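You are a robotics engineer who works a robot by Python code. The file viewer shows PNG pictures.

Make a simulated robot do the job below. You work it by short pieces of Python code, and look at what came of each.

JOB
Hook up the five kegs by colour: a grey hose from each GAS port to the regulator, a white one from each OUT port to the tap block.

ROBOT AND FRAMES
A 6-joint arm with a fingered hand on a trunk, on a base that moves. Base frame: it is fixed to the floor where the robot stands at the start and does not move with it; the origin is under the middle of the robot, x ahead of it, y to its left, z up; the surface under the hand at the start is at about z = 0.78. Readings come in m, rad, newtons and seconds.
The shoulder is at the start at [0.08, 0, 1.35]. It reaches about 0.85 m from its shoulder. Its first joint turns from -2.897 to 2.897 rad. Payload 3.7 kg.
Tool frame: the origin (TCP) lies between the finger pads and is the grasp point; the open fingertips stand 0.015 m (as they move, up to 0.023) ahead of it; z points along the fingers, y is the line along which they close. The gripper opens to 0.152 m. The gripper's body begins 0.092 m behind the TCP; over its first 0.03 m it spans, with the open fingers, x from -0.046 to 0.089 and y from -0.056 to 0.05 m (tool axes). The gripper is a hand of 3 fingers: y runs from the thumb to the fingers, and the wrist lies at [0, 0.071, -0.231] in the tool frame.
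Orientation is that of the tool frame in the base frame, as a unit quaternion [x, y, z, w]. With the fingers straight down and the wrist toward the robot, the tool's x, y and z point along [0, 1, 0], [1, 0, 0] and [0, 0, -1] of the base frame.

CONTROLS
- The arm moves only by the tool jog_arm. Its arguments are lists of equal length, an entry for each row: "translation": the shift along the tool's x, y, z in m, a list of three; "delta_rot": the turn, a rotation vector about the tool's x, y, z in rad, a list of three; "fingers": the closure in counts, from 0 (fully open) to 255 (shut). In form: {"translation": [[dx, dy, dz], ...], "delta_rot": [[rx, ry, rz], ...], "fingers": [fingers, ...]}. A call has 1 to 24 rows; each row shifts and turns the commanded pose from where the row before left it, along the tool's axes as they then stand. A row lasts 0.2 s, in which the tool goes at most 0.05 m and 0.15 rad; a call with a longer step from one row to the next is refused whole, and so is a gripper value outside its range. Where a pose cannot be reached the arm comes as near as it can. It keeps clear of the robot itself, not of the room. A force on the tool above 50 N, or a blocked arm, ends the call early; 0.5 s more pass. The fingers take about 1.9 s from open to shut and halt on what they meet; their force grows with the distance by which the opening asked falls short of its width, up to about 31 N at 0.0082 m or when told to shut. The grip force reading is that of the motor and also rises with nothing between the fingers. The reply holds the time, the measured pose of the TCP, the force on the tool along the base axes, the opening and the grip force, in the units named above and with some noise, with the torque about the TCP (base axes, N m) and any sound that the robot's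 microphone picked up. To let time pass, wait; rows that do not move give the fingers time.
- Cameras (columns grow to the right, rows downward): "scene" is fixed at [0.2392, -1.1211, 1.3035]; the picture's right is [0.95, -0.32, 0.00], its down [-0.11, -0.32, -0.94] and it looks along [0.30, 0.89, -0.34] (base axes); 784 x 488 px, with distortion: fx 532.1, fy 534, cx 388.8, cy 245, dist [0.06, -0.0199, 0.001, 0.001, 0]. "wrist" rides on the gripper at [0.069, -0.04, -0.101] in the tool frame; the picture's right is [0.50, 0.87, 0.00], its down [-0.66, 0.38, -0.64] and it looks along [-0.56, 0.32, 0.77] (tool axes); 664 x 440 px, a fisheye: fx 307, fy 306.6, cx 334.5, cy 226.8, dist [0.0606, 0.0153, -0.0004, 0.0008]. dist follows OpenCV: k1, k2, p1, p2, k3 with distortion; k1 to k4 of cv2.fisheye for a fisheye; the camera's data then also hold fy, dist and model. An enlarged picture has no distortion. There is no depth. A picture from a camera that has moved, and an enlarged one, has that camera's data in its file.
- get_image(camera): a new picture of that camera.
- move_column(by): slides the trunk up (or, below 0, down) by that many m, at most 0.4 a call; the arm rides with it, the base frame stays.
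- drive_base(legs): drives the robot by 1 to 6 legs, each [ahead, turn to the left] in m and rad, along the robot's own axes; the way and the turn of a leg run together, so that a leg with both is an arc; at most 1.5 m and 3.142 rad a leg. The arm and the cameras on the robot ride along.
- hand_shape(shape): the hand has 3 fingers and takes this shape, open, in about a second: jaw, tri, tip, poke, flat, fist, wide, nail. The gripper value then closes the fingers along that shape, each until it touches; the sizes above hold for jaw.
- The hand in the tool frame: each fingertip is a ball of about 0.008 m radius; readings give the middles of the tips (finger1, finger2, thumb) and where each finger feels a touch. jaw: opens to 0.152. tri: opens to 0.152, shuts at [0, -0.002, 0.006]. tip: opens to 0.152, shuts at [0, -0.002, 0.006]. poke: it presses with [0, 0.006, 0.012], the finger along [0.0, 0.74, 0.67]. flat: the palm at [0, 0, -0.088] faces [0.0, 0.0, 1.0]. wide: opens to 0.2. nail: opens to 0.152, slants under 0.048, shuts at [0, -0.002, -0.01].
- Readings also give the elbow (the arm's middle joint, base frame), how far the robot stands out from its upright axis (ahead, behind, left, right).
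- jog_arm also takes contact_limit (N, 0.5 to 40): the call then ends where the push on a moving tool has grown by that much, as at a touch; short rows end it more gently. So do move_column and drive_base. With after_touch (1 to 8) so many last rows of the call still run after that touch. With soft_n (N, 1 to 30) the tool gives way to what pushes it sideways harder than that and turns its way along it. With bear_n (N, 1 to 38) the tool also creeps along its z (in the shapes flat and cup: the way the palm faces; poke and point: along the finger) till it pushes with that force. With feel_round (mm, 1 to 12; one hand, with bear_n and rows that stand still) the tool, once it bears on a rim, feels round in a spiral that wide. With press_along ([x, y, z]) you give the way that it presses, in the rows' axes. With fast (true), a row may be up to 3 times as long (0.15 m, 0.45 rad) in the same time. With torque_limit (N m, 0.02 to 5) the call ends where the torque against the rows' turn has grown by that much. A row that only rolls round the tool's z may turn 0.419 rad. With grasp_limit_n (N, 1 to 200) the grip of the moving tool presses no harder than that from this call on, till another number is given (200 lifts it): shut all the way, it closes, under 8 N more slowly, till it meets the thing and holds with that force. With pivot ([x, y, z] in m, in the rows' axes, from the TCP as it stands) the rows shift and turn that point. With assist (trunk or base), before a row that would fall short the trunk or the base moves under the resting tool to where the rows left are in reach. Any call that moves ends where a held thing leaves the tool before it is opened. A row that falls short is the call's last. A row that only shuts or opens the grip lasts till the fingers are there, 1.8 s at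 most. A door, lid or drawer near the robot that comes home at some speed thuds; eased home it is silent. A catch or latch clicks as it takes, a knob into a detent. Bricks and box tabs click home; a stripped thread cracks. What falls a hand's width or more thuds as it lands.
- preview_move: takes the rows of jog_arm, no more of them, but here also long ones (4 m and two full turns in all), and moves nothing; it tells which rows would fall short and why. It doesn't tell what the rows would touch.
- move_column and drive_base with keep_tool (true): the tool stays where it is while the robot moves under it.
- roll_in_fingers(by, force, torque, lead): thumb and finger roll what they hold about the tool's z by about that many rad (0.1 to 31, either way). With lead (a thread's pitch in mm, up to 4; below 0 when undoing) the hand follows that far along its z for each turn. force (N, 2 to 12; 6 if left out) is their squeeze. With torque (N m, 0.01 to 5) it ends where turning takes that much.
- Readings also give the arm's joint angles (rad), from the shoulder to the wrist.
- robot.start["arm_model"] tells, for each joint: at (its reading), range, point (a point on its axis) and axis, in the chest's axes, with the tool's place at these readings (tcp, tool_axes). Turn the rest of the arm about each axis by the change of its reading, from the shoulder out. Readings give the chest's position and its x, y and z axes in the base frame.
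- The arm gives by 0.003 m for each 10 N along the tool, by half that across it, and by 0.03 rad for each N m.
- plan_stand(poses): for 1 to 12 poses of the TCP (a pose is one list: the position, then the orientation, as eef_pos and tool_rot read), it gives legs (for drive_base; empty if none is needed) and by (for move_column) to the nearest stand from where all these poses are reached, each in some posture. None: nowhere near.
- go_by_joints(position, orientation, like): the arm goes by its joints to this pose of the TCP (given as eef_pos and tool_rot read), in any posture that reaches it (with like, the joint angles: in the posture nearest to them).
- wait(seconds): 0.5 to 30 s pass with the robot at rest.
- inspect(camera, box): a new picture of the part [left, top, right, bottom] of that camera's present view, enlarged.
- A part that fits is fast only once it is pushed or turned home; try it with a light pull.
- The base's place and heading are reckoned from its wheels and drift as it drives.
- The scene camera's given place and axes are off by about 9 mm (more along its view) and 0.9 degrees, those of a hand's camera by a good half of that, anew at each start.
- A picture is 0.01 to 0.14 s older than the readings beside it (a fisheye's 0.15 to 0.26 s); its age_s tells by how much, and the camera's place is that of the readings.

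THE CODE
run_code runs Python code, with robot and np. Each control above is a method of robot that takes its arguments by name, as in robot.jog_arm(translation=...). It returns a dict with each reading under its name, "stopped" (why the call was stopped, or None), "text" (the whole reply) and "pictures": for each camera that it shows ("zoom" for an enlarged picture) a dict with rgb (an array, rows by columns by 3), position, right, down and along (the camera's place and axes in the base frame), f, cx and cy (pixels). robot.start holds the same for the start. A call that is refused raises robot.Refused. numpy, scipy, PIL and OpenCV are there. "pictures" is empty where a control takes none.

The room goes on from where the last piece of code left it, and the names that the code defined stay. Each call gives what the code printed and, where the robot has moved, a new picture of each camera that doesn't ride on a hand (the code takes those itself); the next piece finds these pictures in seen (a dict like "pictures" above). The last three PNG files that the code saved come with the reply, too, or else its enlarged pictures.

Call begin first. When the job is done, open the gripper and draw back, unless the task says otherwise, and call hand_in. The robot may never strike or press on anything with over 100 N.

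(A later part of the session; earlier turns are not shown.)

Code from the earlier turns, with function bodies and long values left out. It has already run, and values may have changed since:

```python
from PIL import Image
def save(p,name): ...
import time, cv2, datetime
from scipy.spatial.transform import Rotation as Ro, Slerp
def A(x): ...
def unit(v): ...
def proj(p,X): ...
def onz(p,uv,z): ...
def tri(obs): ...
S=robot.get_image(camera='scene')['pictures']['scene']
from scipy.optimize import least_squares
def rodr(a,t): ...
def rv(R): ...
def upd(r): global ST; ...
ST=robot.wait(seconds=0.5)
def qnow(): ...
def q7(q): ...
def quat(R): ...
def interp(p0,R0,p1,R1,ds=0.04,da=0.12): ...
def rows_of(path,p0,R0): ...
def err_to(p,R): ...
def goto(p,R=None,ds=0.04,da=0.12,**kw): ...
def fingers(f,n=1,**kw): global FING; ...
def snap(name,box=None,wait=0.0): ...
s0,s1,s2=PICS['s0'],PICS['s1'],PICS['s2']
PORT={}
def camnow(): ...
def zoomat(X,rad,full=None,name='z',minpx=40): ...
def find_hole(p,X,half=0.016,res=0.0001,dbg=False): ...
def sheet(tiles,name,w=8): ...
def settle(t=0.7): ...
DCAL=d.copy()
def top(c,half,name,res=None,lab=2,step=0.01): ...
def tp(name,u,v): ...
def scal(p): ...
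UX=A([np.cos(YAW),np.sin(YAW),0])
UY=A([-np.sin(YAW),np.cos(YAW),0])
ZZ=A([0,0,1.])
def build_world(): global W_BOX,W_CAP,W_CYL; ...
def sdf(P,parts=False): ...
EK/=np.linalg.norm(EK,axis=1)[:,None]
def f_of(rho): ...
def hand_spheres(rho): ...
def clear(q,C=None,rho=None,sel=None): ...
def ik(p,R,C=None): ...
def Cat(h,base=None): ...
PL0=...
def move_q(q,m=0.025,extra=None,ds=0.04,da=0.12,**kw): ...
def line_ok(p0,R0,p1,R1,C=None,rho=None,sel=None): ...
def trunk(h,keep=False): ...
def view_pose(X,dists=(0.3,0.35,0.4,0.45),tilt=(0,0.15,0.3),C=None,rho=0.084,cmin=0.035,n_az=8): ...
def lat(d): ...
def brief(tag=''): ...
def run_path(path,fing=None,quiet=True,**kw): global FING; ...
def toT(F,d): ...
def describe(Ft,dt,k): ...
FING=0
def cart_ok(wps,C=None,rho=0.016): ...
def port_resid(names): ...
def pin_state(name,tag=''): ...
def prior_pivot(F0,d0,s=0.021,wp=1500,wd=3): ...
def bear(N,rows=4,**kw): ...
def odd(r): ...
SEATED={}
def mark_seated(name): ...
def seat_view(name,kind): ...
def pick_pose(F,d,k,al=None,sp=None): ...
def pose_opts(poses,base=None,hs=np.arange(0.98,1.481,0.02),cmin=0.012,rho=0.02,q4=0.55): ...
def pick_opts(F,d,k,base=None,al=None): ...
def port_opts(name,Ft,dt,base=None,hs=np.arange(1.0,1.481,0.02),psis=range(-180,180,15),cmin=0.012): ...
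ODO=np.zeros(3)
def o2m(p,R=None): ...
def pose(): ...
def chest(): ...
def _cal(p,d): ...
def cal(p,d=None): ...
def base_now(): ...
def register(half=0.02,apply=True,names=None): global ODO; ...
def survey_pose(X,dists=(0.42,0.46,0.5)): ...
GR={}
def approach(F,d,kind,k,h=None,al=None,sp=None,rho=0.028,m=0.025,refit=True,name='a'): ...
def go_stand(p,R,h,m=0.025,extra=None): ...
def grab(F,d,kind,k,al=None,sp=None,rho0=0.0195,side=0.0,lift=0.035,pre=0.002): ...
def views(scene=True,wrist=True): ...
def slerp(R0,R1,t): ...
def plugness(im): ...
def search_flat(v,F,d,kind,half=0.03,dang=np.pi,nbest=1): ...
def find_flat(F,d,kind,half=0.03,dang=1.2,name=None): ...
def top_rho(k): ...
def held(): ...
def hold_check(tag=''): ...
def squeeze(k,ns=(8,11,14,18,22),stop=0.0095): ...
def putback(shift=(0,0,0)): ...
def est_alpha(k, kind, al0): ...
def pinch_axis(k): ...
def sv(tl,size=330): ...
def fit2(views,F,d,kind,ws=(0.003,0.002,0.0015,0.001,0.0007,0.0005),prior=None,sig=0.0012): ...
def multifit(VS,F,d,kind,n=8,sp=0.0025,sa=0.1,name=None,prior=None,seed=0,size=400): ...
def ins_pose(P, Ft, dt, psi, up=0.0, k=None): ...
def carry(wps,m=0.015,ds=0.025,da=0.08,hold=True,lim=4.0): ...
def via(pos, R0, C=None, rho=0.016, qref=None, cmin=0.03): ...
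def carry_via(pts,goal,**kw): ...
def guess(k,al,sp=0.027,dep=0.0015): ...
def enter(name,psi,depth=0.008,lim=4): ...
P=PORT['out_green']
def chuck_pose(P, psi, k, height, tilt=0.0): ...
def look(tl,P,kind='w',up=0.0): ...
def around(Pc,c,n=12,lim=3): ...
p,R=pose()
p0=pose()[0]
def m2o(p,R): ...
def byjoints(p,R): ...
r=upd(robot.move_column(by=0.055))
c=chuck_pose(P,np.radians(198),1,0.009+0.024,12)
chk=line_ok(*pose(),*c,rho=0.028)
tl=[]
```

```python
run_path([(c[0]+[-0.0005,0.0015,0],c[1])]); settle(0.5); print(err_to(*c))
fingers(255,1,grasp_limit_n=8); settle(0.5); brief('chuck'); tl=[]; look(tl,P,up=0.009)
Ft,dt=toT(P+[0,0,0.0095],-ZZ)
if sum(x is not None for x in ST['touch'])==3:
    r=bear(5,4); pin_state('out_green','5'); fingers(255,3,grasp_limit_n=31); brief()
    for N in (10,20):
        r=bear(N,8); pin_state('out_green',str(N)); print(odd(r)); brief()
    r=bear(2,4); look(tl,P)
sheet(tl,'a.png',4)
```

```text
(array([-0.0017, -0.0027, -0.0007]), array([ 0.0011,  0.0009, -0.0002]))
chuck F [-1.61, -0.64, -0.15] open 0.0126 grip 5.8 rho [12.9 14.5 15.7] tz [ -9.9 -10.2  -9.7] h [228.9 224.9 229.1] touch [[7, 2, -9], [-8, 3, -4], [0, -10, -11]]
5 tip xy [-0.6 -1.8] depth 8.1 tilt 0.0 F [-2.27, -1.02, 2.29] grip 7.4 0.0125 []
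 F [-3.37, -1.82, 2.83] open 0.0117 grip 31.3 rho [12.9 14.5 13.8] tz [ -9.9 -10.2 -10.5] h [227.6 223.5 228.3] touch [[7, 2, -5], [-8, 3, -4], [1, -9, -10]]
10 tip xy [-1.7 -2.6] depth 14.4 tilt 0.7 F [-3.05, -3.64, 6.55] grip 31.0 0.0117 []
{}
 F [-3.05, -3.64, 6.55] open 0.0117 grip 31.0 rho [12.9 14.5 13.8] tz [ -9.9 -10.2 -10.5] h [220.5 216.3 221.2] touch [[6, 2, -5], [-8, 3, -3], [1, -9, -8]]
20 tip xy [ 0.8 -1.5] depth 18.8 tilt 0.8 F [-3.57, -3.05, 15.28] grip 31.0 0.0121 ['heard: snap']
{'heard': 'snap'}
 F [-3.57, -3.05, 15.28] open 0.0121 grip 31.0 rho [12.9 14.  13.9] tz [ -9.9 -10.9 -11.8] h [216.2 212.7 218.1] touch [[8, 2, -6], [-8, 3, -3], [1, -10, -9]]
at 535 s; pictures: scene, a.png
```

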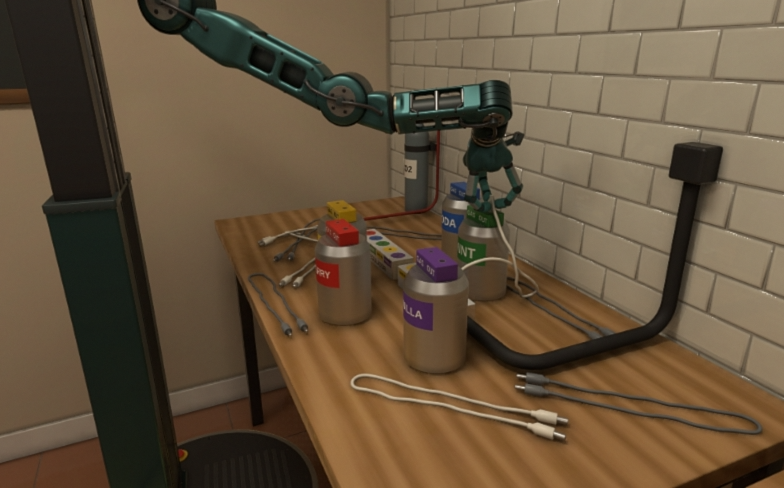

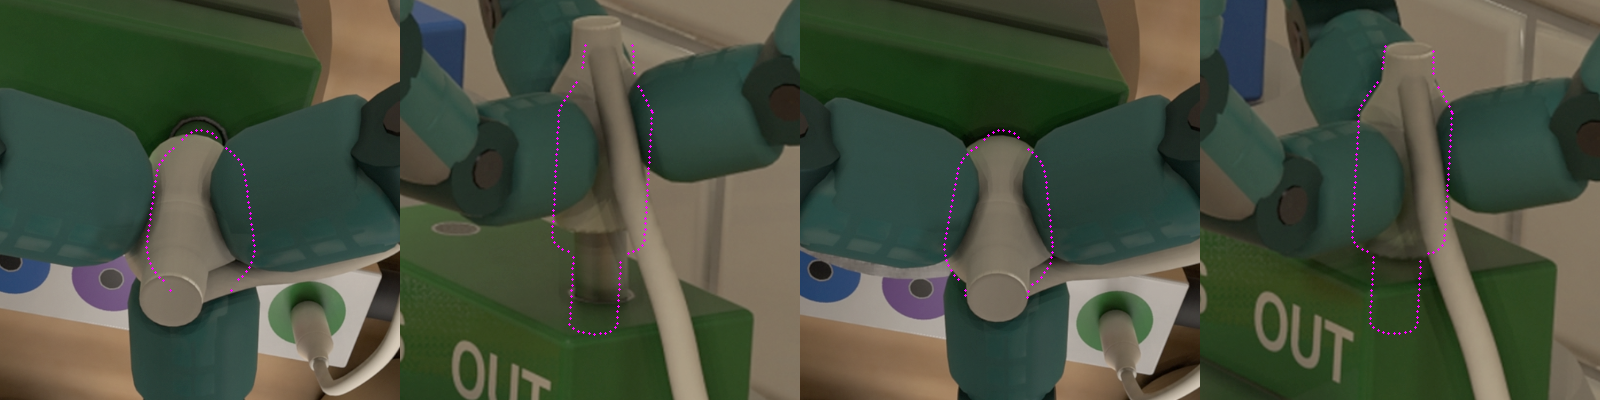

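```python
fingers(f_of(0.027),2); settle(0.5); brief('open'); p,R=pose(); goto(p+[0,0,0.05],ds=0.01,contact_limit=4); mark_seated('out_green')
goto(p+[-0.06,0,0.10],contact_limit=4); settle(); tl=[]; look(tl,P); tl.append(cv2.resize(seat_view('tap_green','w'),(400,400))); sheet(tl,'a.png',3)
def raw(dw,n=1,**kw):
    p,R=pose(); t=[float(x) for x in R.T@A(dw)/n]; return upd(robot.jog_arm(translation=[t]*n,delta_rot=[[0,0,0]]*n,fingers=[FING]*n,**kw))
p0=pose()[0]; cum=np.zeros(3)
for dw in ([0,0,0],[0,0,0],[0.001,0,0],[0.001,0,0],[0.001,0,0],[-0.001,0,0],[-0.001,0,0],[0,0.001,0],[0,0.001,0],[0,-0.002,0],[0,0,-0.001],[0,0,-0.001],[0,0,-0.01],[0,0,0.01],[0,0,0]):
    raw(dw); a=pose()[0]; settle(0.5); cum+=dw; print(A(dw)*1000,np.round((a-p0-cum)*1000,1),np.round((pose()[0]-p0-cum)*1000,1))
```

```text
open F [0.03, -0.09, -0.28] open 0.0389 grip 0.0 rho [28.7 28.3 27.9] tz [ -9.9 -10.3  -9.9] h [216.4 208.3 216.2] touch []
goto err [-0.0161 -0.001   0.0129] [0.0006 0.0059 0.0003]
[0. 0. 0.] [0.  0.  0.1] [0. 0. 0.]
[0. 0. 0.] [0. 0. 0.] [0. 0. 0.]
[1. 0. 0.] [-0.2 -0.8 -2. ] [-0.1 -0.8 -1.9]
[1. 0. 0.] [-0.6 -1.6  0.8] [-0.6 -1.5  0.8]
[1. 0. 0.] [ 0.  -0.7  0.4] [ 0.  -0.7  0.5]
[-1.  0.  0.] [ 0.8 -0.6  0.8] [ 0.7 -0.7  0.8]
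[-1.  0.  0.] [-0.2 -1.4  0.1] [-0.3 -1.4  0. ]
[0. 1. 0.] [-0.3 -2.4  0. ] [-0.3 -2.4  0. ]
[0. 1. 0.] [ 0.1 -0.6  0.7] [-0.  -0.5  0.4]
[ 0. -2.  0.] [-0.6 -0.7 -0.9] [-0.5 -0.8 -1.2]
[ 0.  0. -1.] [ 0.3 -0.6  0.2] [ 0.2 -0.6  0.1]
[ 0.  0. -1.] [-0.4 -0.7  0.1] [-0.5 -0.7 -0. ]
[  0.   0. -10.] [ 0.  -1.   0.6] [ 0.1 -1.2  1. ]
[ 0.  0. 10.] [-0.6 -0.1  0.4] [-0.5 -0.1  0.2]
[0. 0. 0.] [-0.5 -0.1  0.2] [-0.5 -0.1  0.1]
at 558 s; pictures: scene, a.png
```

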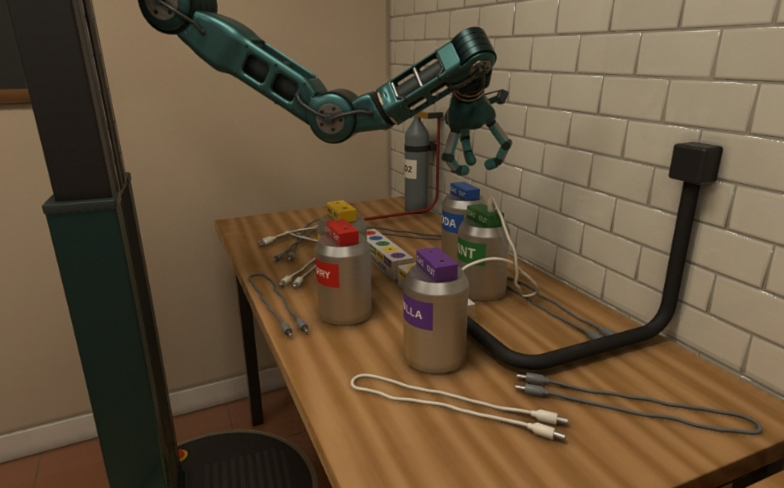

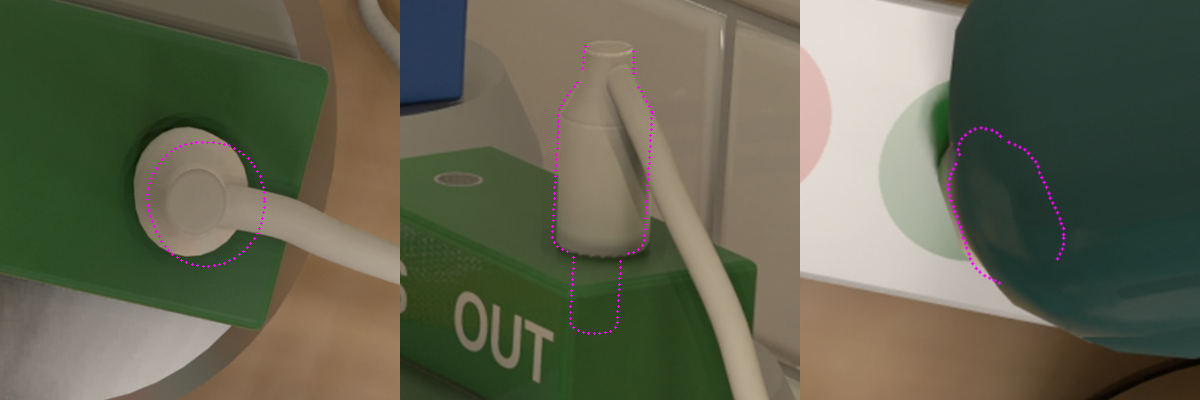

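```python
CMD=None
def run_path(path,fing=None,**kw):
    global FING,CMD
    if fing is not None: FING=int(fing)
    for i in range(0,len(path),24):
        p0,R0=pose(); ch=path[i:i+24]
        if CMD is not None and np.linalg.norm(CMD[0]-p0)<0.003 and np.linalg.norm(rv(CMD[1].T@R0))<0.025: p0,R0=CMD
        first=interp(p0,R0,ch[0][0],ch[0][1],0.0495,0.148)
        if len(first)>1: return run_path(first+path[i+1:],**kw)
        T,D=rows_of(ch,p0,R0)
        r=upd(robot.jog_arm(translation=T,delta_rot=D,fingers=[FING]*len(T),**kw)); pm,Rm=pose(); pt,Rt=ch[-1]
        if r['stopped'] or 'bear_n' in kw or np.linalg.norm(pm-pt)>0.003: CMD=None
        else: CMD=(pt+0.35*(pm-pt),Ro.from_rotvec(0.35*rv(Rm@Rt.T)).as_matrix()@Rt)
        if r['stopped']: print('STOP:',r['stopped'][:90]); return r
        if any('out of reach' in k for k in r): print('REACH',[v for k,v in r.items() if 'out of reach' in k]); r['stopped']='reach'; return r
    return r
fingers(f_of(0.06)); trunk(1.45); survey_pose([0.66,-0.15,0.83]); register(apply=False); save(camnow(),'a.png'); port_resid(list(PORT))
```

```text
register 15 shift mm [-2.6 -0.8] rot 0.0004 resid max 0.89
{'reg_red': [2.9, -0.0], 'reg_blue': [2.8, 0.1], 'reg_green': [2.7, 0.2], 'reg_yellow': [2.5, 0.9], 'reg_purple': [2.7, 0.9], 'tap_yellow': [2.8, 0.9], 'tap_blue': [2.6, 1.2], 'tap_purple': [2.5, 1.2], 'tap_red': [2.5, 1.4], 'gas_blue': [1.8, 0.1], 'out_blue': [1.8, 0.5], 'gas_green': [2.2, 1.2], 'gas_yellow': [3.5, 0.7], 'out_yellow': [3.5, 0.8], 'gas_purple': [2.7, 1.6]}
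at 563 s; pictures: scene, a.png
```

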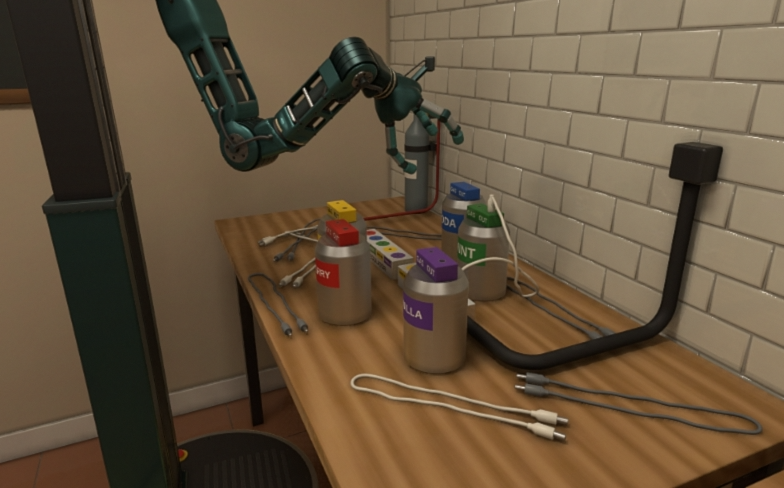

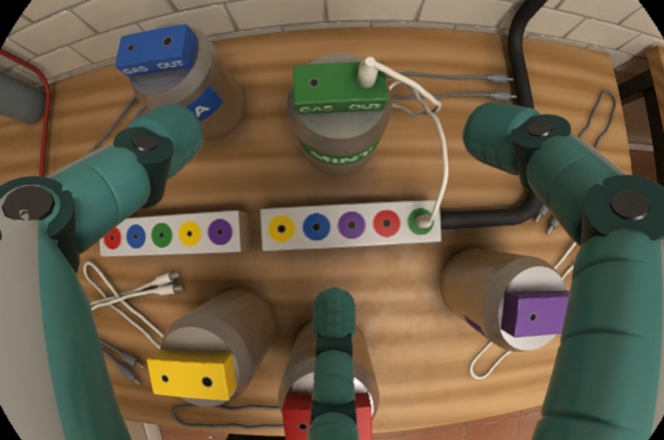

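```python
ODZ=0.0
def o2m(p,R=None):
    Q=rodr(ZZ,ODO[2]); pp=Q@A(p)+[ODO[0],ODO[1],ODZ]; return pp if R is None else (pp,Q@R)
def m2o(p,R):
    Q=rodr(ZZ,-ODO[2]); return Q@(A(p)-[ODO[0],ODO[1],ODZ]),Q@R
def register(half=0.016,apply=True,names=None,mindown=0.55,wz=0.15,wr=60):
    global ODO,ODZ,CMD
    full=camnow(); c=cal(full); Pm=[];D=[];nm=[]
    for k,X in PORT.items():
        if k in SEATED or (names and k not in names): continue
        d=X-c['position']; uv=proj(c,X)[0]
        if -d[2]/np.linalg.norm(d)<mindown or not(25<uv[0]<640 and 25<uv[1]<415): continue
        f=full['rgb'][int(uv[1]),int(uv[0])].astype(float)
        z=zoomat(X,half*1.5,full,minpx=70)
        if z is None: continue
        h=find_hole(cal(z),X,half=half,res=0.000125)
        if h is not None and abs(h[1]-(0.0044 if k[:3] in('gas','reg') else 0.0057))<0.0007: Pm.append(X); D.append(unit(h[0]-c['position'])); nm.append(k)
    if len(Pm)<1: print('no ports seen'); return None
    Pm=A(Pm);D=A(D); c0=c['position']
    def f(x):
        Dn=D@rodr(ZZ,x[3]).T; o=c0+x[:3]; X=o+Dn*((Pm[:,2]-o[2])/Dn[:,2])[:,None]
        return np.r_[(X-Pm)[:,:2].ravel()*1000,x[2]*1000*wz,x[3]*wr]
    s=least_squares(f,np.zeros(4),loss='soft_l1',f_scale=0.5,x_scale=0.001); x=s.x
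    print('register',len(nm),nm if len(nm)<5 else '','shift mm',np.round(x[:3]*1000,1),'rot',round(x[3],4),'resid max',np.round(np.abs(f(x)[:-2]).max(),2))
    if apply:
        Q=rodr(ZZ,x[3])[:2,:2]; t=Q@(ODO[:2]-c0[:2])+c0[:2]+x[:2]; ODO=A([t[0],t[1],ODO[2]+x[3]]); ODZ+=x[2]; CMD=None
    return x
register(apply=False); print(ST['chest position'],ST['robot x, y, heading'],ST['chest axes'])
trunk(1.36,keep=True); settle(); register(apply=False); print(ST['chest position'],ST['robot x, y, heading'])
survey_pose([0.6,0.1,0.83]); register(apply=False)
```

```text
register 15  shift mm [-2.6 -1.2  1.1] rot 0.0003 resid max 0.4
[0.1468, -0.001, 1.4503] [0.1455, -0.0036, 0.004] [[1.0, -0.0001, -0.0002], [0.0001, 1.0, 0.0001], [0.0002, -0.0001, 1.0]]
register 15  shift mm [-2.3 -1.5  1. ] rot 0.0004 resid max 0.36
[0.1473, -0.0012, 1.3625] [0.1455, -0.0036, 0.004]
register 11  shift mm [-2.1 -0.4 -0.5] rot -0.0007 resid max 0.38
at 568 s; pictures: scene, 1086_zoom.png, 1087_zoom.png, 1088_zoom.png
```

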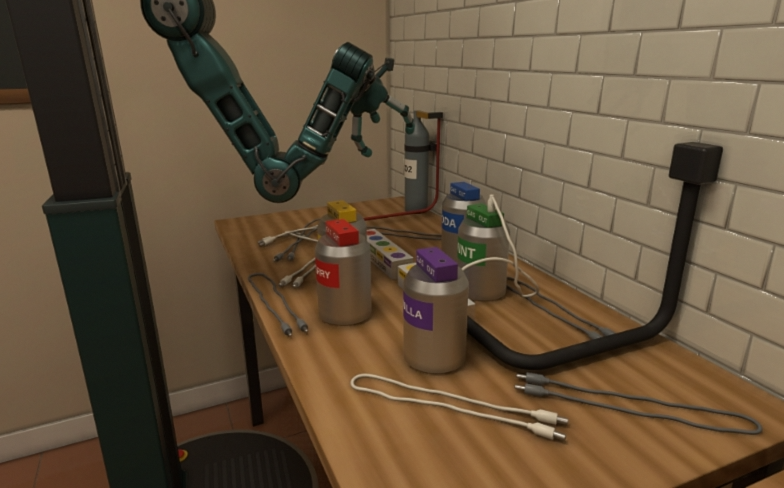

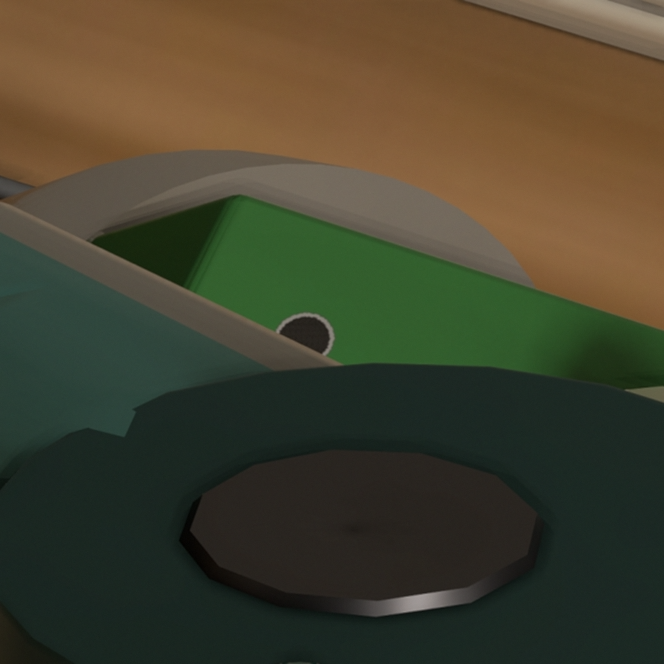

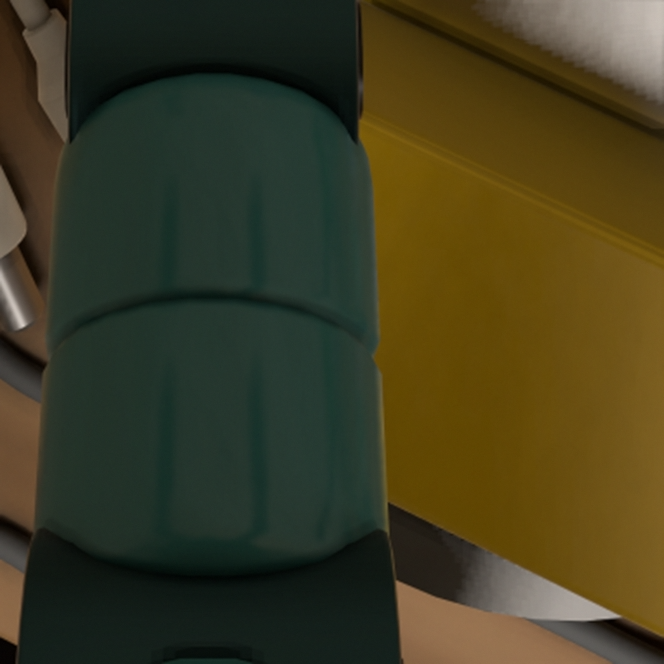

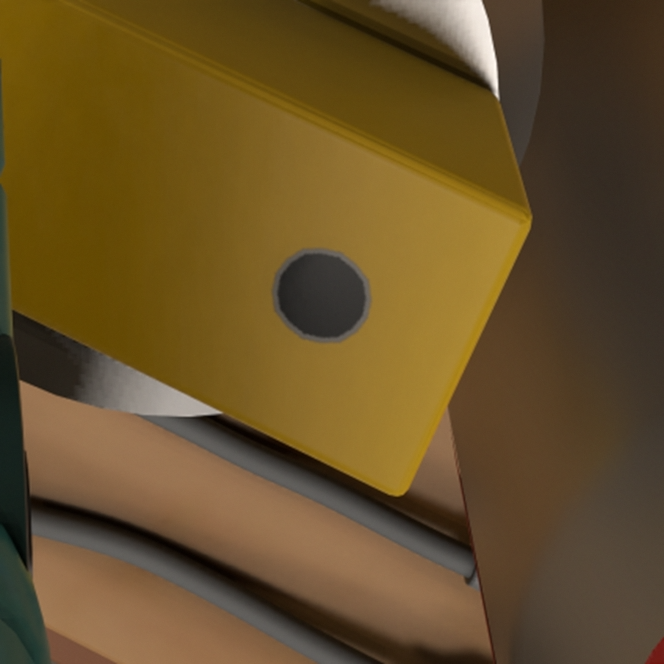

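```python
register(wz=1.0); print(ODO,ODZ)
Sc=scal(S); print('leg',onz(Sc,(256,424),0.0),'right leg',tri([(cal(s2,DCAL),(527,250)),(Sc,(757,478))])[0])
def nominal(k,al=31): return guess(k,al,0.0265,np.interp(al,[31,45],[0.0035,0.0018]))
PL0.pop('W4b',None)
def summary(names,base,al,psis=range(-165,181,15)):
    for n in names:
        out=[]
        for k in range(3):
            GR['k']=k; out.append(' '.join(str(o[1]) for o in port_opts(n,*nominal(k,al),base=base,psis=psis,hs=np.arange(1.12,1.481,0.04))))
        print('  ',n,al,' | '.join(out))
def port_opts(name,Ft,dt,base=None,hs=np.arange(1.0,1.481,0.02),psis=range(-180,180,15),cmin=0.012,up=0.008):
    out=[]
    for psi in psis:
        g=ins_pose(PORT[name],Ft,dt,np.radians(psi),up); H=hand_spheres(0.016); Pw=g[0]+H[:,:3]@g[1].T; dd=sdf(Pw)-H[:,3]
        if dd[:21].min()<-0.004 or dd[21:].min()<cmin: continue
        o=pose_opts([g,(g[0]+[0,0,0.05],g[1]),(g[0]-[0,0,0.012],g[1])],base,hs,cmin-0.004,0.016,q4=0.6)
        if o: b=max(o); out.append((b[0],psi)+b[1:]+(round(float(dd[:21].min()),3),))
    return out
for base in [(0.2,-0.2,0),(0.22,-0.3,0)]:
    print(base,'  '.join(n+':'+''.join(str(k) for k in range(3) if pick_opts(np.r_[F,0.788],np.r_[d,0],k,base)) for n,(F,d) in PL0.items() if n[:2] in('W5','G5','G4')))
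    for al in (31,45): summary(['tap_red','out_red'],base,al)
summary(['tap_purple','tap_blue','tap_yellow','reg_purple','reg_yellow'],(0.2,0,0),45)
```

```text
register 11  shift mm [-2.1 -0.4 -0.3] rot -0.0007 resid max 0.39
[ 0.0011  0.0021 -0.0003] -0.00034068013425820004
leg [[0.2838 0.5794 0.    ]] right leg [ 0.6472 -0.7783  0.8637]
(0.2, -0.2, 0) W5a:0  W5b:0  G5a:  G5b:  G4a:  G4b:0
   tap_red 31 -60 135 150 165 | 75 90 105 120 165 180 | -150 -135 -45 -30 120 135 150 165 180
   out_red 31 -105 -90 | 105 120 | 
   tap_red 45  | 180 | -45 -30 105 120 135 150 165 180
   out_red 45 -150 -135 -120 -105 -90 | 105 120 135 150 165 | 
(0.22, -0.3, 0) W5a:0  W5b:01  G5a:  G5b:  G4a:  G4b:
   tap_red 31 -60 150 165 | 75 90 105 120 165 180 | -150 -135 -45 -30 -15 120 135 150 165 180
   out_red 31 -90 -75 -60 | -135 135 150 165 | 
   tap_red 45  | 180 | -45 -30 105 120 135 150 165 180
   out_red 45 -135 -120 -105 -90 -75 -60 | -165 -150 135 150 165 180 | 
   tap_purple 45  | -165 75 90 | -120 -105 -60 90 105 120 135 150 165
   tap_blue 45  | 60 75 90 | -105 -90 -75 75 90 105 120
   tap_yellow 45  | 60 75 90 | -90 -75 45 60 75 90 105 120
   reg_purple 45 -60 | 60 75 90 105 120 135 | -90 -75 -60 -45 -30 75 90 105 120 135
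   reg_yellow 45 -90 -75 -60 | 75 90 105 120 135 150 | -75 -60 -45 -30 -15 60 75 90 105 120 135 150
at 568 s; pictures: 1101_zoom.png, 1102_zoom.png, 1103_zoom.png
```

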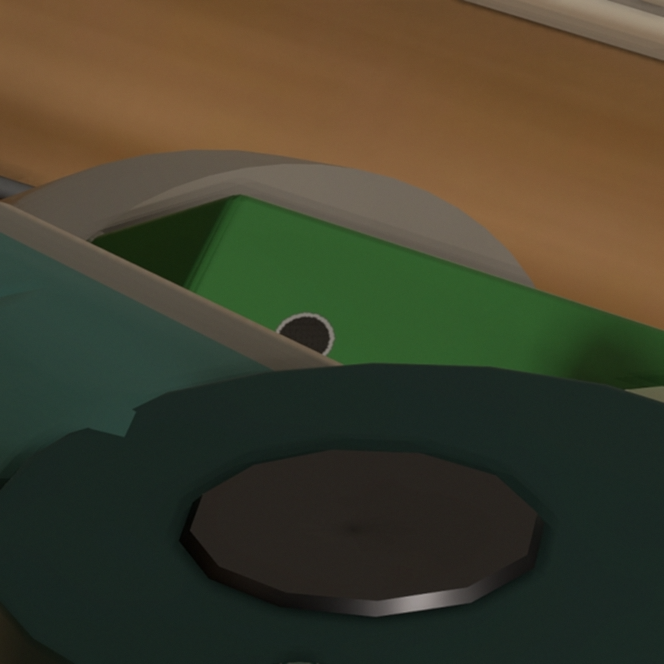

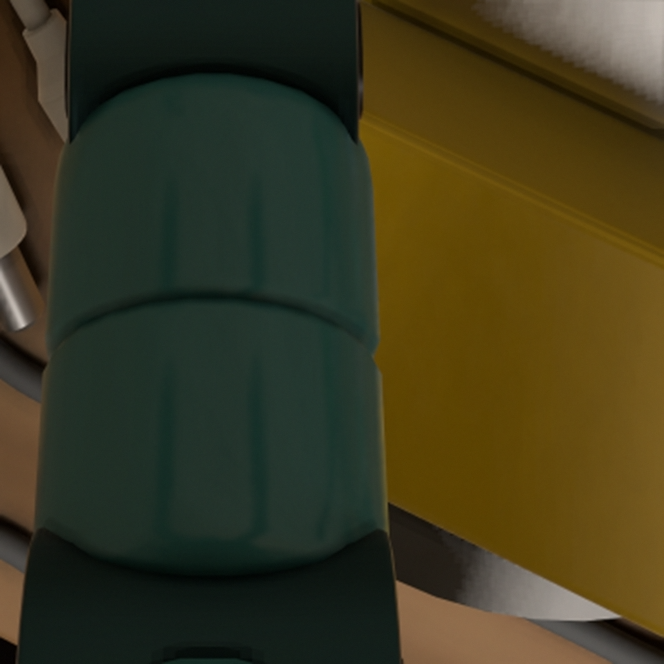

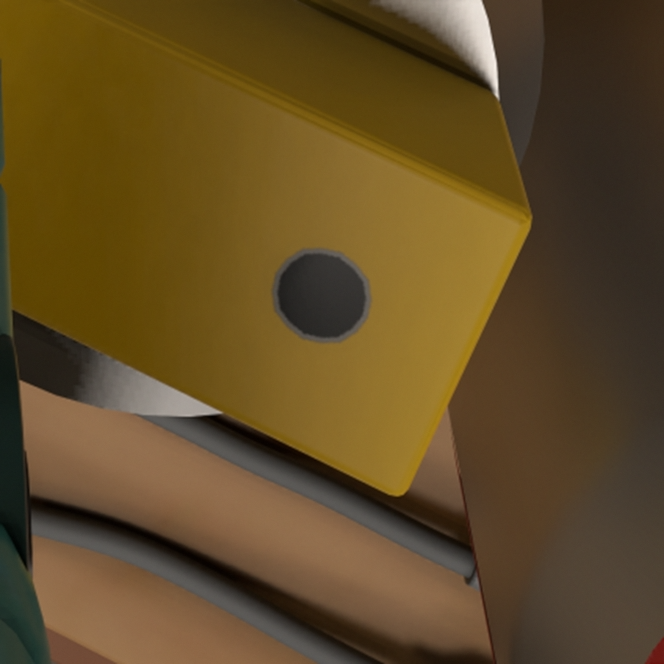

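```python
def blank(): Image.fromarray(np.zeros((8,8,3),np.uint8)).save('a.png')
QT=A([0.0,0.45,2.15,0.3,-1.5,2.2])
LEGS=[0.335*UX+0.58*UY,0.335*UX-0.6*UY]
def drive_to(x,y,hd=0.0):
    global CMD
    fingers(f_of(0.06)); 
    if chest()[0][2]<1.44: trunk(1.46)
    b=base_now(); d=A([x,y])-b[:2]; L=np.linalg.norm(d); a=np.arctan2(d[1],d[0])
    if abs(a)>np.radians(105): a=a-np.pi*np.sign(a); L=-L
    qt=QT.copy(); qt[0]=a*0.5; move_q(qt,m=0.04); h=chest()[0][2]
    st=[(b[0],b[1],b[2]+(a-b[2])*t) for t in np.linspace(0,1,8)]+[(b[0]+d[0]*t,b[1]+d[1]*t,a) for t in np.linspace(0,1,8)]+[(x,y,a+(hd-a)*t) for t in np.linspace(0,1,8)]
    c=min(clear(qnow(),Cat(h,s)) for s in st); cl=min(np.linalg.norm(l[:2]-A(s[:2])) for s in st for l in LEGS)
    col=max((A([s[0],s[1],0])+rodr(ZZ,s[2])@A([cx,cy,0]))@UX for s in st for cx in(-0.2,-0.06) for cy in(-0.08,0.08))
    print('drive: arm clearance %.3f leg dist %.3f column u %.3f'%(c,cl,col)); assert c>0.06 and cl>0.35 and col<0.275
    legs=[[0.0,float(a-b[2])],[float(L),0.0],[0.0,float(hd-a)]]; legs=[l for l in legs if abs(l[0])>0.003 or abs(l[1])>0.01]
    r=upd(robot.drive_base(legs=legs)); CMD=None; print(r['stopped'],odd(r)); settle(2.0)
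    survey_pose([0.64,float(np.clip(y,-0.12,0.1)),0.83]); register(half=0.024); register(); print('base',base_now())
drive_to(0.19,-0.2); save(camnow(),'a.png')
```

```text
drive: arm clearance 0.135 leg dist 0.417 column u 0.242
None {}
register 14  shift mm [-2.2 -1.1 -0.5] rot 0.0027 resid max 0.34
register 14  shift mm [ 0. -0. -0.] rot 0.0001 resid max 0.33
base [ 0.1863 -0.1968 -0.0186]
at 585 s; pictures: scene, a.png
```

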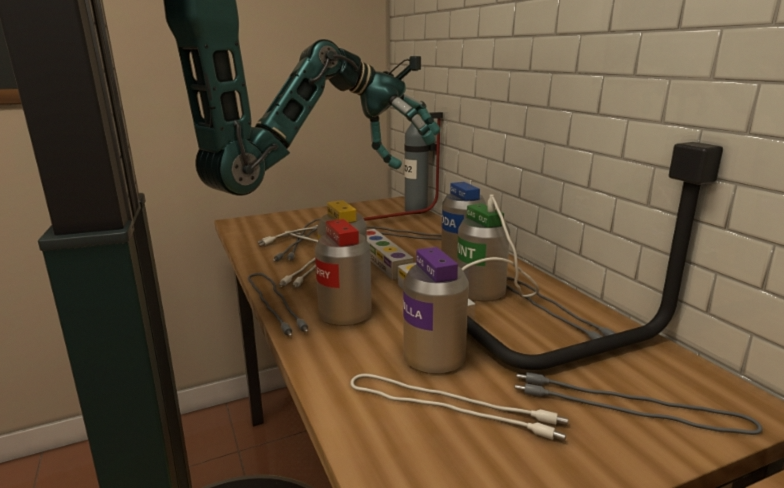

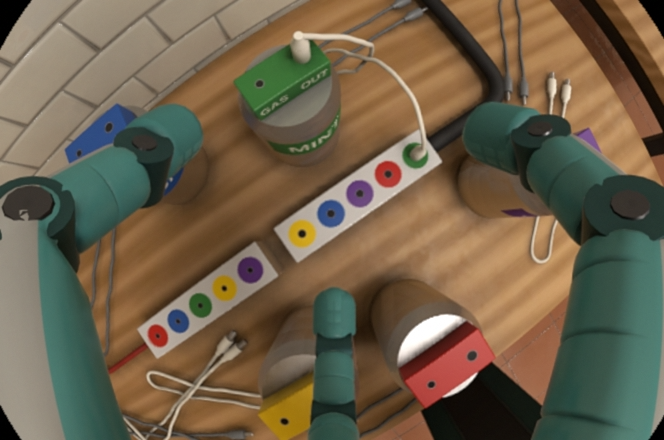

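```python
_bw=build_world
def build_world():
    global W_BOX
    _bw(); W_BOX[0][0]=0.633*UX-0.1*UY+[0,0,0.755]
build_world(); LEGS=[0.335*UX+0.55*UY,0.335*UX-0.75*UY]
print('wall',onz(Sc,(245,397),0.0)@UY)
def overview(X,half,name,dists=(0.3,0.35,0.4,0.45),rho=0.07,step=0.01):
    fingers(f_of(rho)); X=A([X[0],X[1],0.788]); b=view_pose(X,dists=dists,rho=rho,cmin=0.04); assert b is not None,'no view'; move_q(b[1],m=0.035); settle(); top(X,half,name,step=step); return b
overview((0.63,-0.56),0.13,'a')
Fa,da_=find_flat(np.r_[PL0['W5a'][0],0.788],unit(np.r_[PL0['W5a'][1],0]),'w',half=0.012,dang=0.5)
Fb,db_=find_flat(np.r_[PL0['W5b'][0],0.788],unit(np.r_[PL0['W5b'][1],0]),'w',half=0.012,dang=0.5)
```

```text
wall [0.7306]
found 0.83 [ 0.6797 -0.5856  0.788 ] [ 0.7693 -0.6389  0.    ] [(175, 193, 193)]
found 0.84 [ 0.6566 -0.6113  0.788 ] [ 0.6866 -0.727   0.    ] [(173, 194, 194)]
at 591 s; pictures: scene, a.png
```

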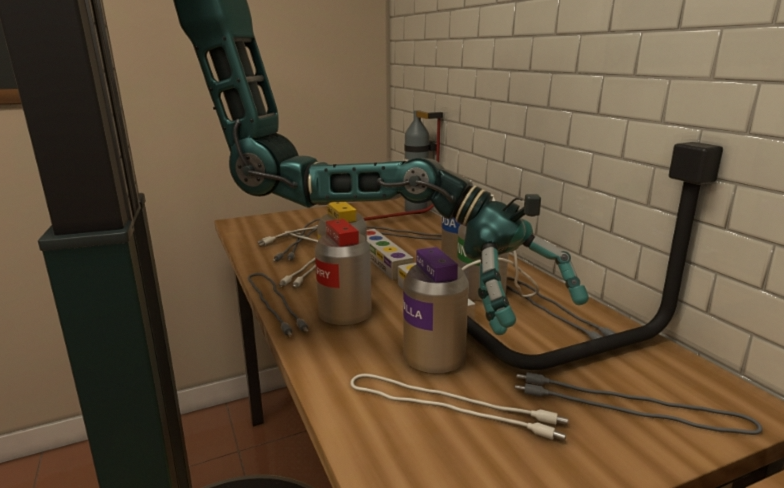

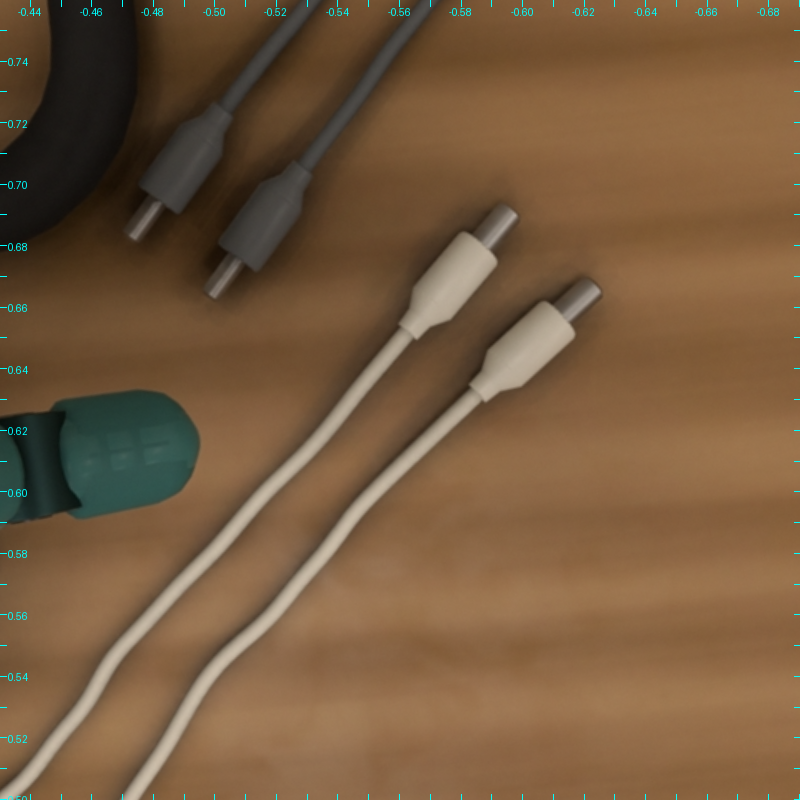

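```python
def build_world():
    global W_BOX
    _bw(); W_BOX[0][0]=0.633*UX-0.1*UY+[0,0,0.755]; W_BOX[0][2]=1.22*UY+[0,0,1]
build_world()
def sweep_opts(P0,P1,heads,rho=0.07,tilts=(14,22),h=0.0105):
    out=[]; tz=0.006
    for hd in heads:
        e=A([np.cos(hd),np.sin(hd),0])
        for j in range(3):
            for tl_ in tilts:
                R=np.stack([e,np.cross(-ZZ,e),-ZZ],1)@np.stack([EK[j],np.cross([0,0,1],EK[j]),[0,0,1]],1).T
                R=rodr(np.cross(ZZ,e),np.radians(tl_))@R; off=R@(EK[j]*rho+[0,0,tz])
                ps=[(A([P[0],P[1],0.78+h+dz])-off,R) for P,dz in((P0,0.05),(P0,0),(P1,0),(P1,0.05))]
                H=hand_spheres(rho); sel=np.ones(len(H),bool); sel[7*j:7*j+3]=False
                cf=min((sdf(p+H[sel,:3]@R.T)-H[sel,3]).min() for p,_ in ps)
                if cf<0.008: continue
                o=pose_opts(ps,rho=rho)
                for b in o: out.append((b[0]-abs(b[1]-chest()[0][2])*0.5-tl_*0.002,b[1],ps,j,round(np.degrees(hd)),tl_))
    return sorted(out,key=lambda o:-o[0])
def sweep(P0,P1,heads,rho=0.07,lim=5,touch=False,**kw):
    o=sweep_opts(P0,P1,heads,rho,**kw); assert o,'no sweep pose'; sc,h,ps,j,hd,tl_=o[0]; print('sweep',round(sc,2),h,j,hd,tl_)
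    fingers(f_of(rho)); go_stand(*ps[0],h); goto(ps[1][0]+[0,0,0.018],ps[1][1],ds=0.015)
    r=run_path(interp(*pose(),ps[1][0]-[0,0,0.003 if touch else 0],ps[1][1],0.002),contact_limit=3 if touch else lim); brief('in')
    z=pose()[0][2]; end=A([ps[2][0][0],ps[2][0][1],z if touch else ps[2][0][2]])
    run_path(interp(*pose(),end,ps[2][1],0.005),contact_limit=lim+2); brief('swept'); p,R=pose(); goto(p+[0,0,0.05]-unit(A([P1[0]-P0[0],P1[1]-P0[1],0]))*0.003)
def hd_of(d): return np.arctan2(d[1],d[0])
mid=(Fa-0.03*da_+Fb-0.03*db_)/2; sweep(mid,mid-lat(db_)*0.042,[hd_of(da_)+a for a in(0,np.pi,0.3,-0.3,np.pi+0.3,np.pi-0.3)])
overview((0.63,-0.58),0.13,'a')
```

```text
sweep 0.53 1.4 2 -23 14
in F [-0.3, -0.3, -0.7] open 0.1223 grip 0.1 rho [69.8 71.1 70.2] tz [5.5 5.4 6.2] h [34.8 35.8  8.8] touch []
swept F [-0.2, -0.3, 0.1] open 0.1223 grip 0.1 rho [69.8 71.1 70.2] tz [5.5 5.4 6.2] h [37.3 37.2 11.2] touch []
at 604 s; pictures: scene, a.png
```

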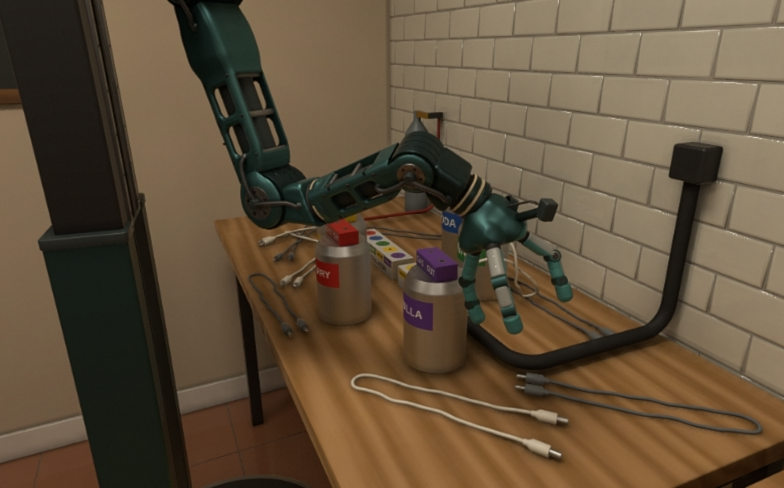

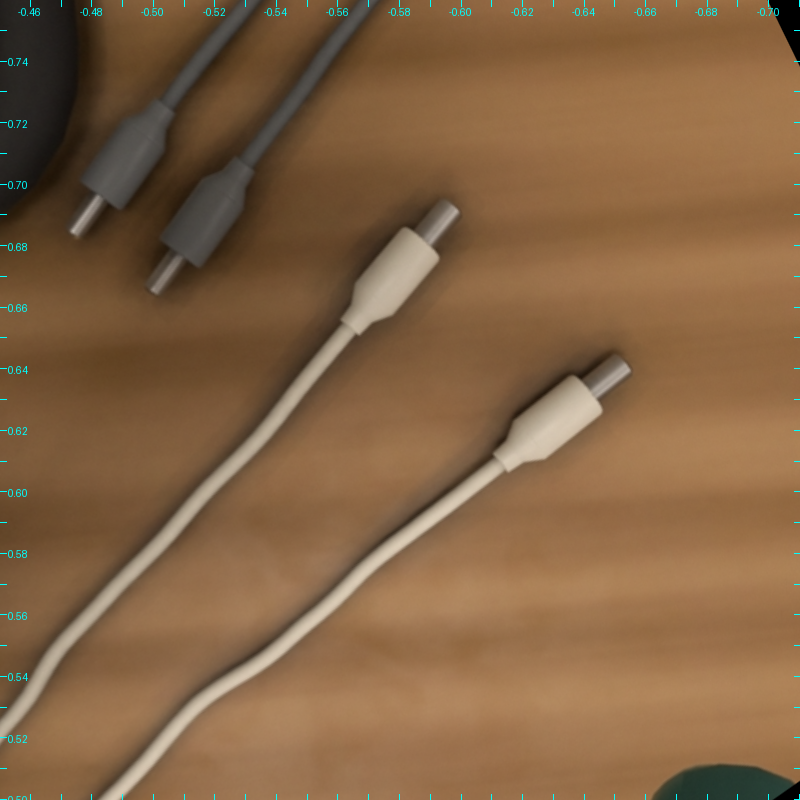

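```python
F=tp('a',587,393); Fb,db_=find_flat(F,unit(F-tp('a',500,463)),'w',half=0.01,dang=0.3)
for k in range(3): o=pick_opts(Fb,db_,k); print(k,max(o) if o else None)
SP0=0.0235
Fb,db_=approach(Fb,db_,'w',0); ok=grab(Fb,db_,'w',0); print(ok)
def wshot(tl,size=330): tl.append(cv2.resize(snap('x',[250,130,420,300])['rgb'],(size,size),interpolation=cv2.INTER_AREA))
tl=[]
if ok:
    describe(*GR['flat'],0); wshot(tl)
    for n in (9,13,18):
        fingers(255,3,grasp_limit_n=n); settle(0.8); brief('sq%d'%n); wshot(tl)
        if not held() or top_rho(0)<0.0095: break
    sheet(tl,'b.png',4)
```

```text
found 0.82 [ 0.6323 -0.6406  0.788 ] [ 0.638 -0.77   0.   ] [(196, 223, 223)]
0 (0.6, 1.36, 0.31, 0.062)
1 (0.394, 1.36, 0.3, 0.016)
2 None
trunk 1.36 [(0.6, 1.36, 0.3, 0.062)]
plug [ 0.6305 -0.6394  0.788 ] [ 0.6399 -0.7684  0.    ] [(126, 140, 197)] moved [-0.0018  0.0012  0.    ]
STOP: stopped in row 17: the force on the tool changed by as much as was asked; the commanded po
down F [0.5, -0.5, 1.6] open 0.0229 grip 0.2 rho [19.5 19.7 19.7] tz [-10.2 -10.3 -10.4] h [28.1 11.  10. ] touch [None, [-41, 18, -8], None]
   off along 0.3 lat 1.0 z -0.9
shut F [-0.46, -0.98, 5.32] open 0.0142 grip 5.3 rho [11.5 16.9 15.1] tz [-12.3  -9.6 -10.6] h [25.1 10.6 11.9] touch [[4, 4, -4], [-12, 2, -4], [-5, -11, -5]]
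lift F [-0.18, 0.12, -0.04] open 0.0137 grip 3.3 rho [11.7 16.9 15.1] tz [-10.4  -9.6 -10.6] h [58.1 45.1 46.5] touch [[5, 4, -4], [-11, 2, -4], [-6, -10, -5]]
True
alpha 51.3 side 0.2  sp 23.8  axis offset from pinch (u,v,z) mm [-2.  -1.   2.5]
sq9 F [-0.13, 0.08, -0.14] open 0.0128 grip 6.2 rho [11.3 15.7 15.8] tz [-11.  -10.5  -9.6] h [58.4 45.9 45.7] touch [[4, 3, -4], [-12, 1, -3], [-5, -11, -4]]
sq13 F [0.0, 0.17, -0.49] open 0.0128 grip 9.4 rho [11.3 15.7 15.8] tz [-10.8 -10.5  -9.6] h [58.2 45.9 45.7] touch [[4, 3, -3], [-12, 0, -3], [-6, -10, -4]]
sq18 F [0.13, 0.17, -0.26] open 0.0121 grip 12.5 rho [ 9.8 15.7 15.5] tz [-11.2 -10.5  -9.9] h [57.6 45.9 45.7] touch [[4, 3, -3], [-13, 1, -4], [-5, -10, -4]]
at 629 s; pictures: scene, a.png, b.png
```

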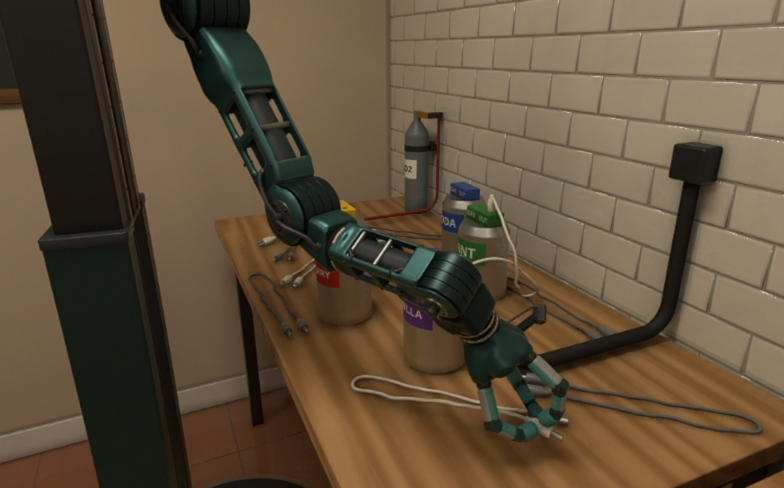

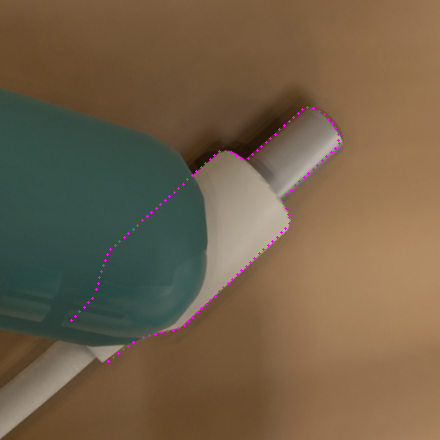

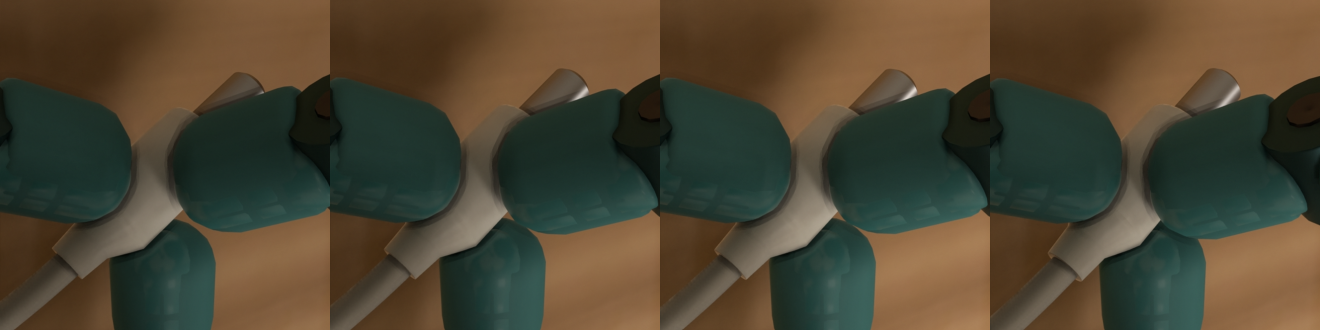

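```python
def measure(al=None,kind=None,scene=True,n=5,name=None,sa=0.08):
    global Ft,dt
    kind=kind or GR['kind']
    if al is not None: Ft,dt=nominal(GR['k'],al)
    VS=views(scene=scene); Ft,dt=multifit(VS,Ft,dt,kind,n=n,sa=sa,name=name); describe(Ft,dt,GR['k']); return VS
VS=measure(38,name='a'); F1,d1=multifit(VS[:1],Ft,dt,'w',n=3); describe(F1,d1,0)
for n in (24,31):
    fingers(255,3,grasp_limit_n=n); settle(0.8); brief('sq%d'%n); measure(n=3,name='b')
    if not held() or top_rho(0)<0.009: break
```

```text
fit 147 tip [12.8  8.6 20.4] [0.5638 0.3555 0.7455] [(97, 106, 185), (97, 143, 225)] [[4.8, 0.1]]
  fit 140 tip [12.9  8.5 20.3] [0.5636 0.3538 0.7464] [(92, 106, 184), (96, 147, 224)] [[4.9, 0.3]]
alpha 41.8 side 1.5  sp 23.0  axis offset from pinch (u,v,z) mm [-2.2  0.1  1.9]
  fit 95 tip [13.1  8.3 19.9] [0.5928 0.3477 0.7264] [(95, 107, 186)] []
  fit 91 tip [13.1  8.3 19.9] [0.5904 0.3482 0.7281] [(91, 106, 185)] []
alpha 43.4 side 0.3  sp 22.5  axis offset from pinch (u,v,z) mm [-2.6  0.5  2.5]
sq24 F [-0.32, 0.32, -0.3] open 0.0115 grip 16.5 rho [ 9.8 15.7 15.5] tz [-11.2 -10.5  -9.9] h [57.6 45.9 45.7] touch [[4, 3, -4], [-12, 1, -5], [-5, -11, -3]]
  fit 150 tip [12.8  8.  20.3] [0.5773 0.339  0.7428] [(94, 106, 185), (70, 88, 225)] [[2.6, -0.9]]
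  fit 147 tip [13.   7.8 19.9] [0.5819 0.3372 0.7401] [(88, 108, 187), (64, 79, 224)] [[0.9, -1.3]]
alpha 42.0 side 0.3  sp 22.6  axis offset from pinch (u,v,z) mm [-2.4  0.4  2.2]
sq31 F [0.04, 0.1, 0.12] open 0.0109 grip 21.8 rho [ 9.6 15.7 15.5] tz [ -9.2 -10.5  -9.9] h [55.9 45.9 45.7] touch [[4, 3, -4], [-12, 1, -5], [-5, -11, -4]]
  fit 144 tip [12.2  8.2 20.8] [0.5589 0.3433 0.7548] [(87, 105, 184), (68, 86, 225)] [[1.9, -1.3]]
  fit 143 tip [12.2  8.2 20.8] [0.5582 0.3437 0.7552] [(88, 106, 184), (66, 92, 226)] [[2.0, -1.2]]
alpha 41.0 side 1.0  sp 22.8  axis offset from pinch (u,v,z) mm [-2.4  0.3  2.1]
at 635 s; pictures: scene, a.png, b.png
```

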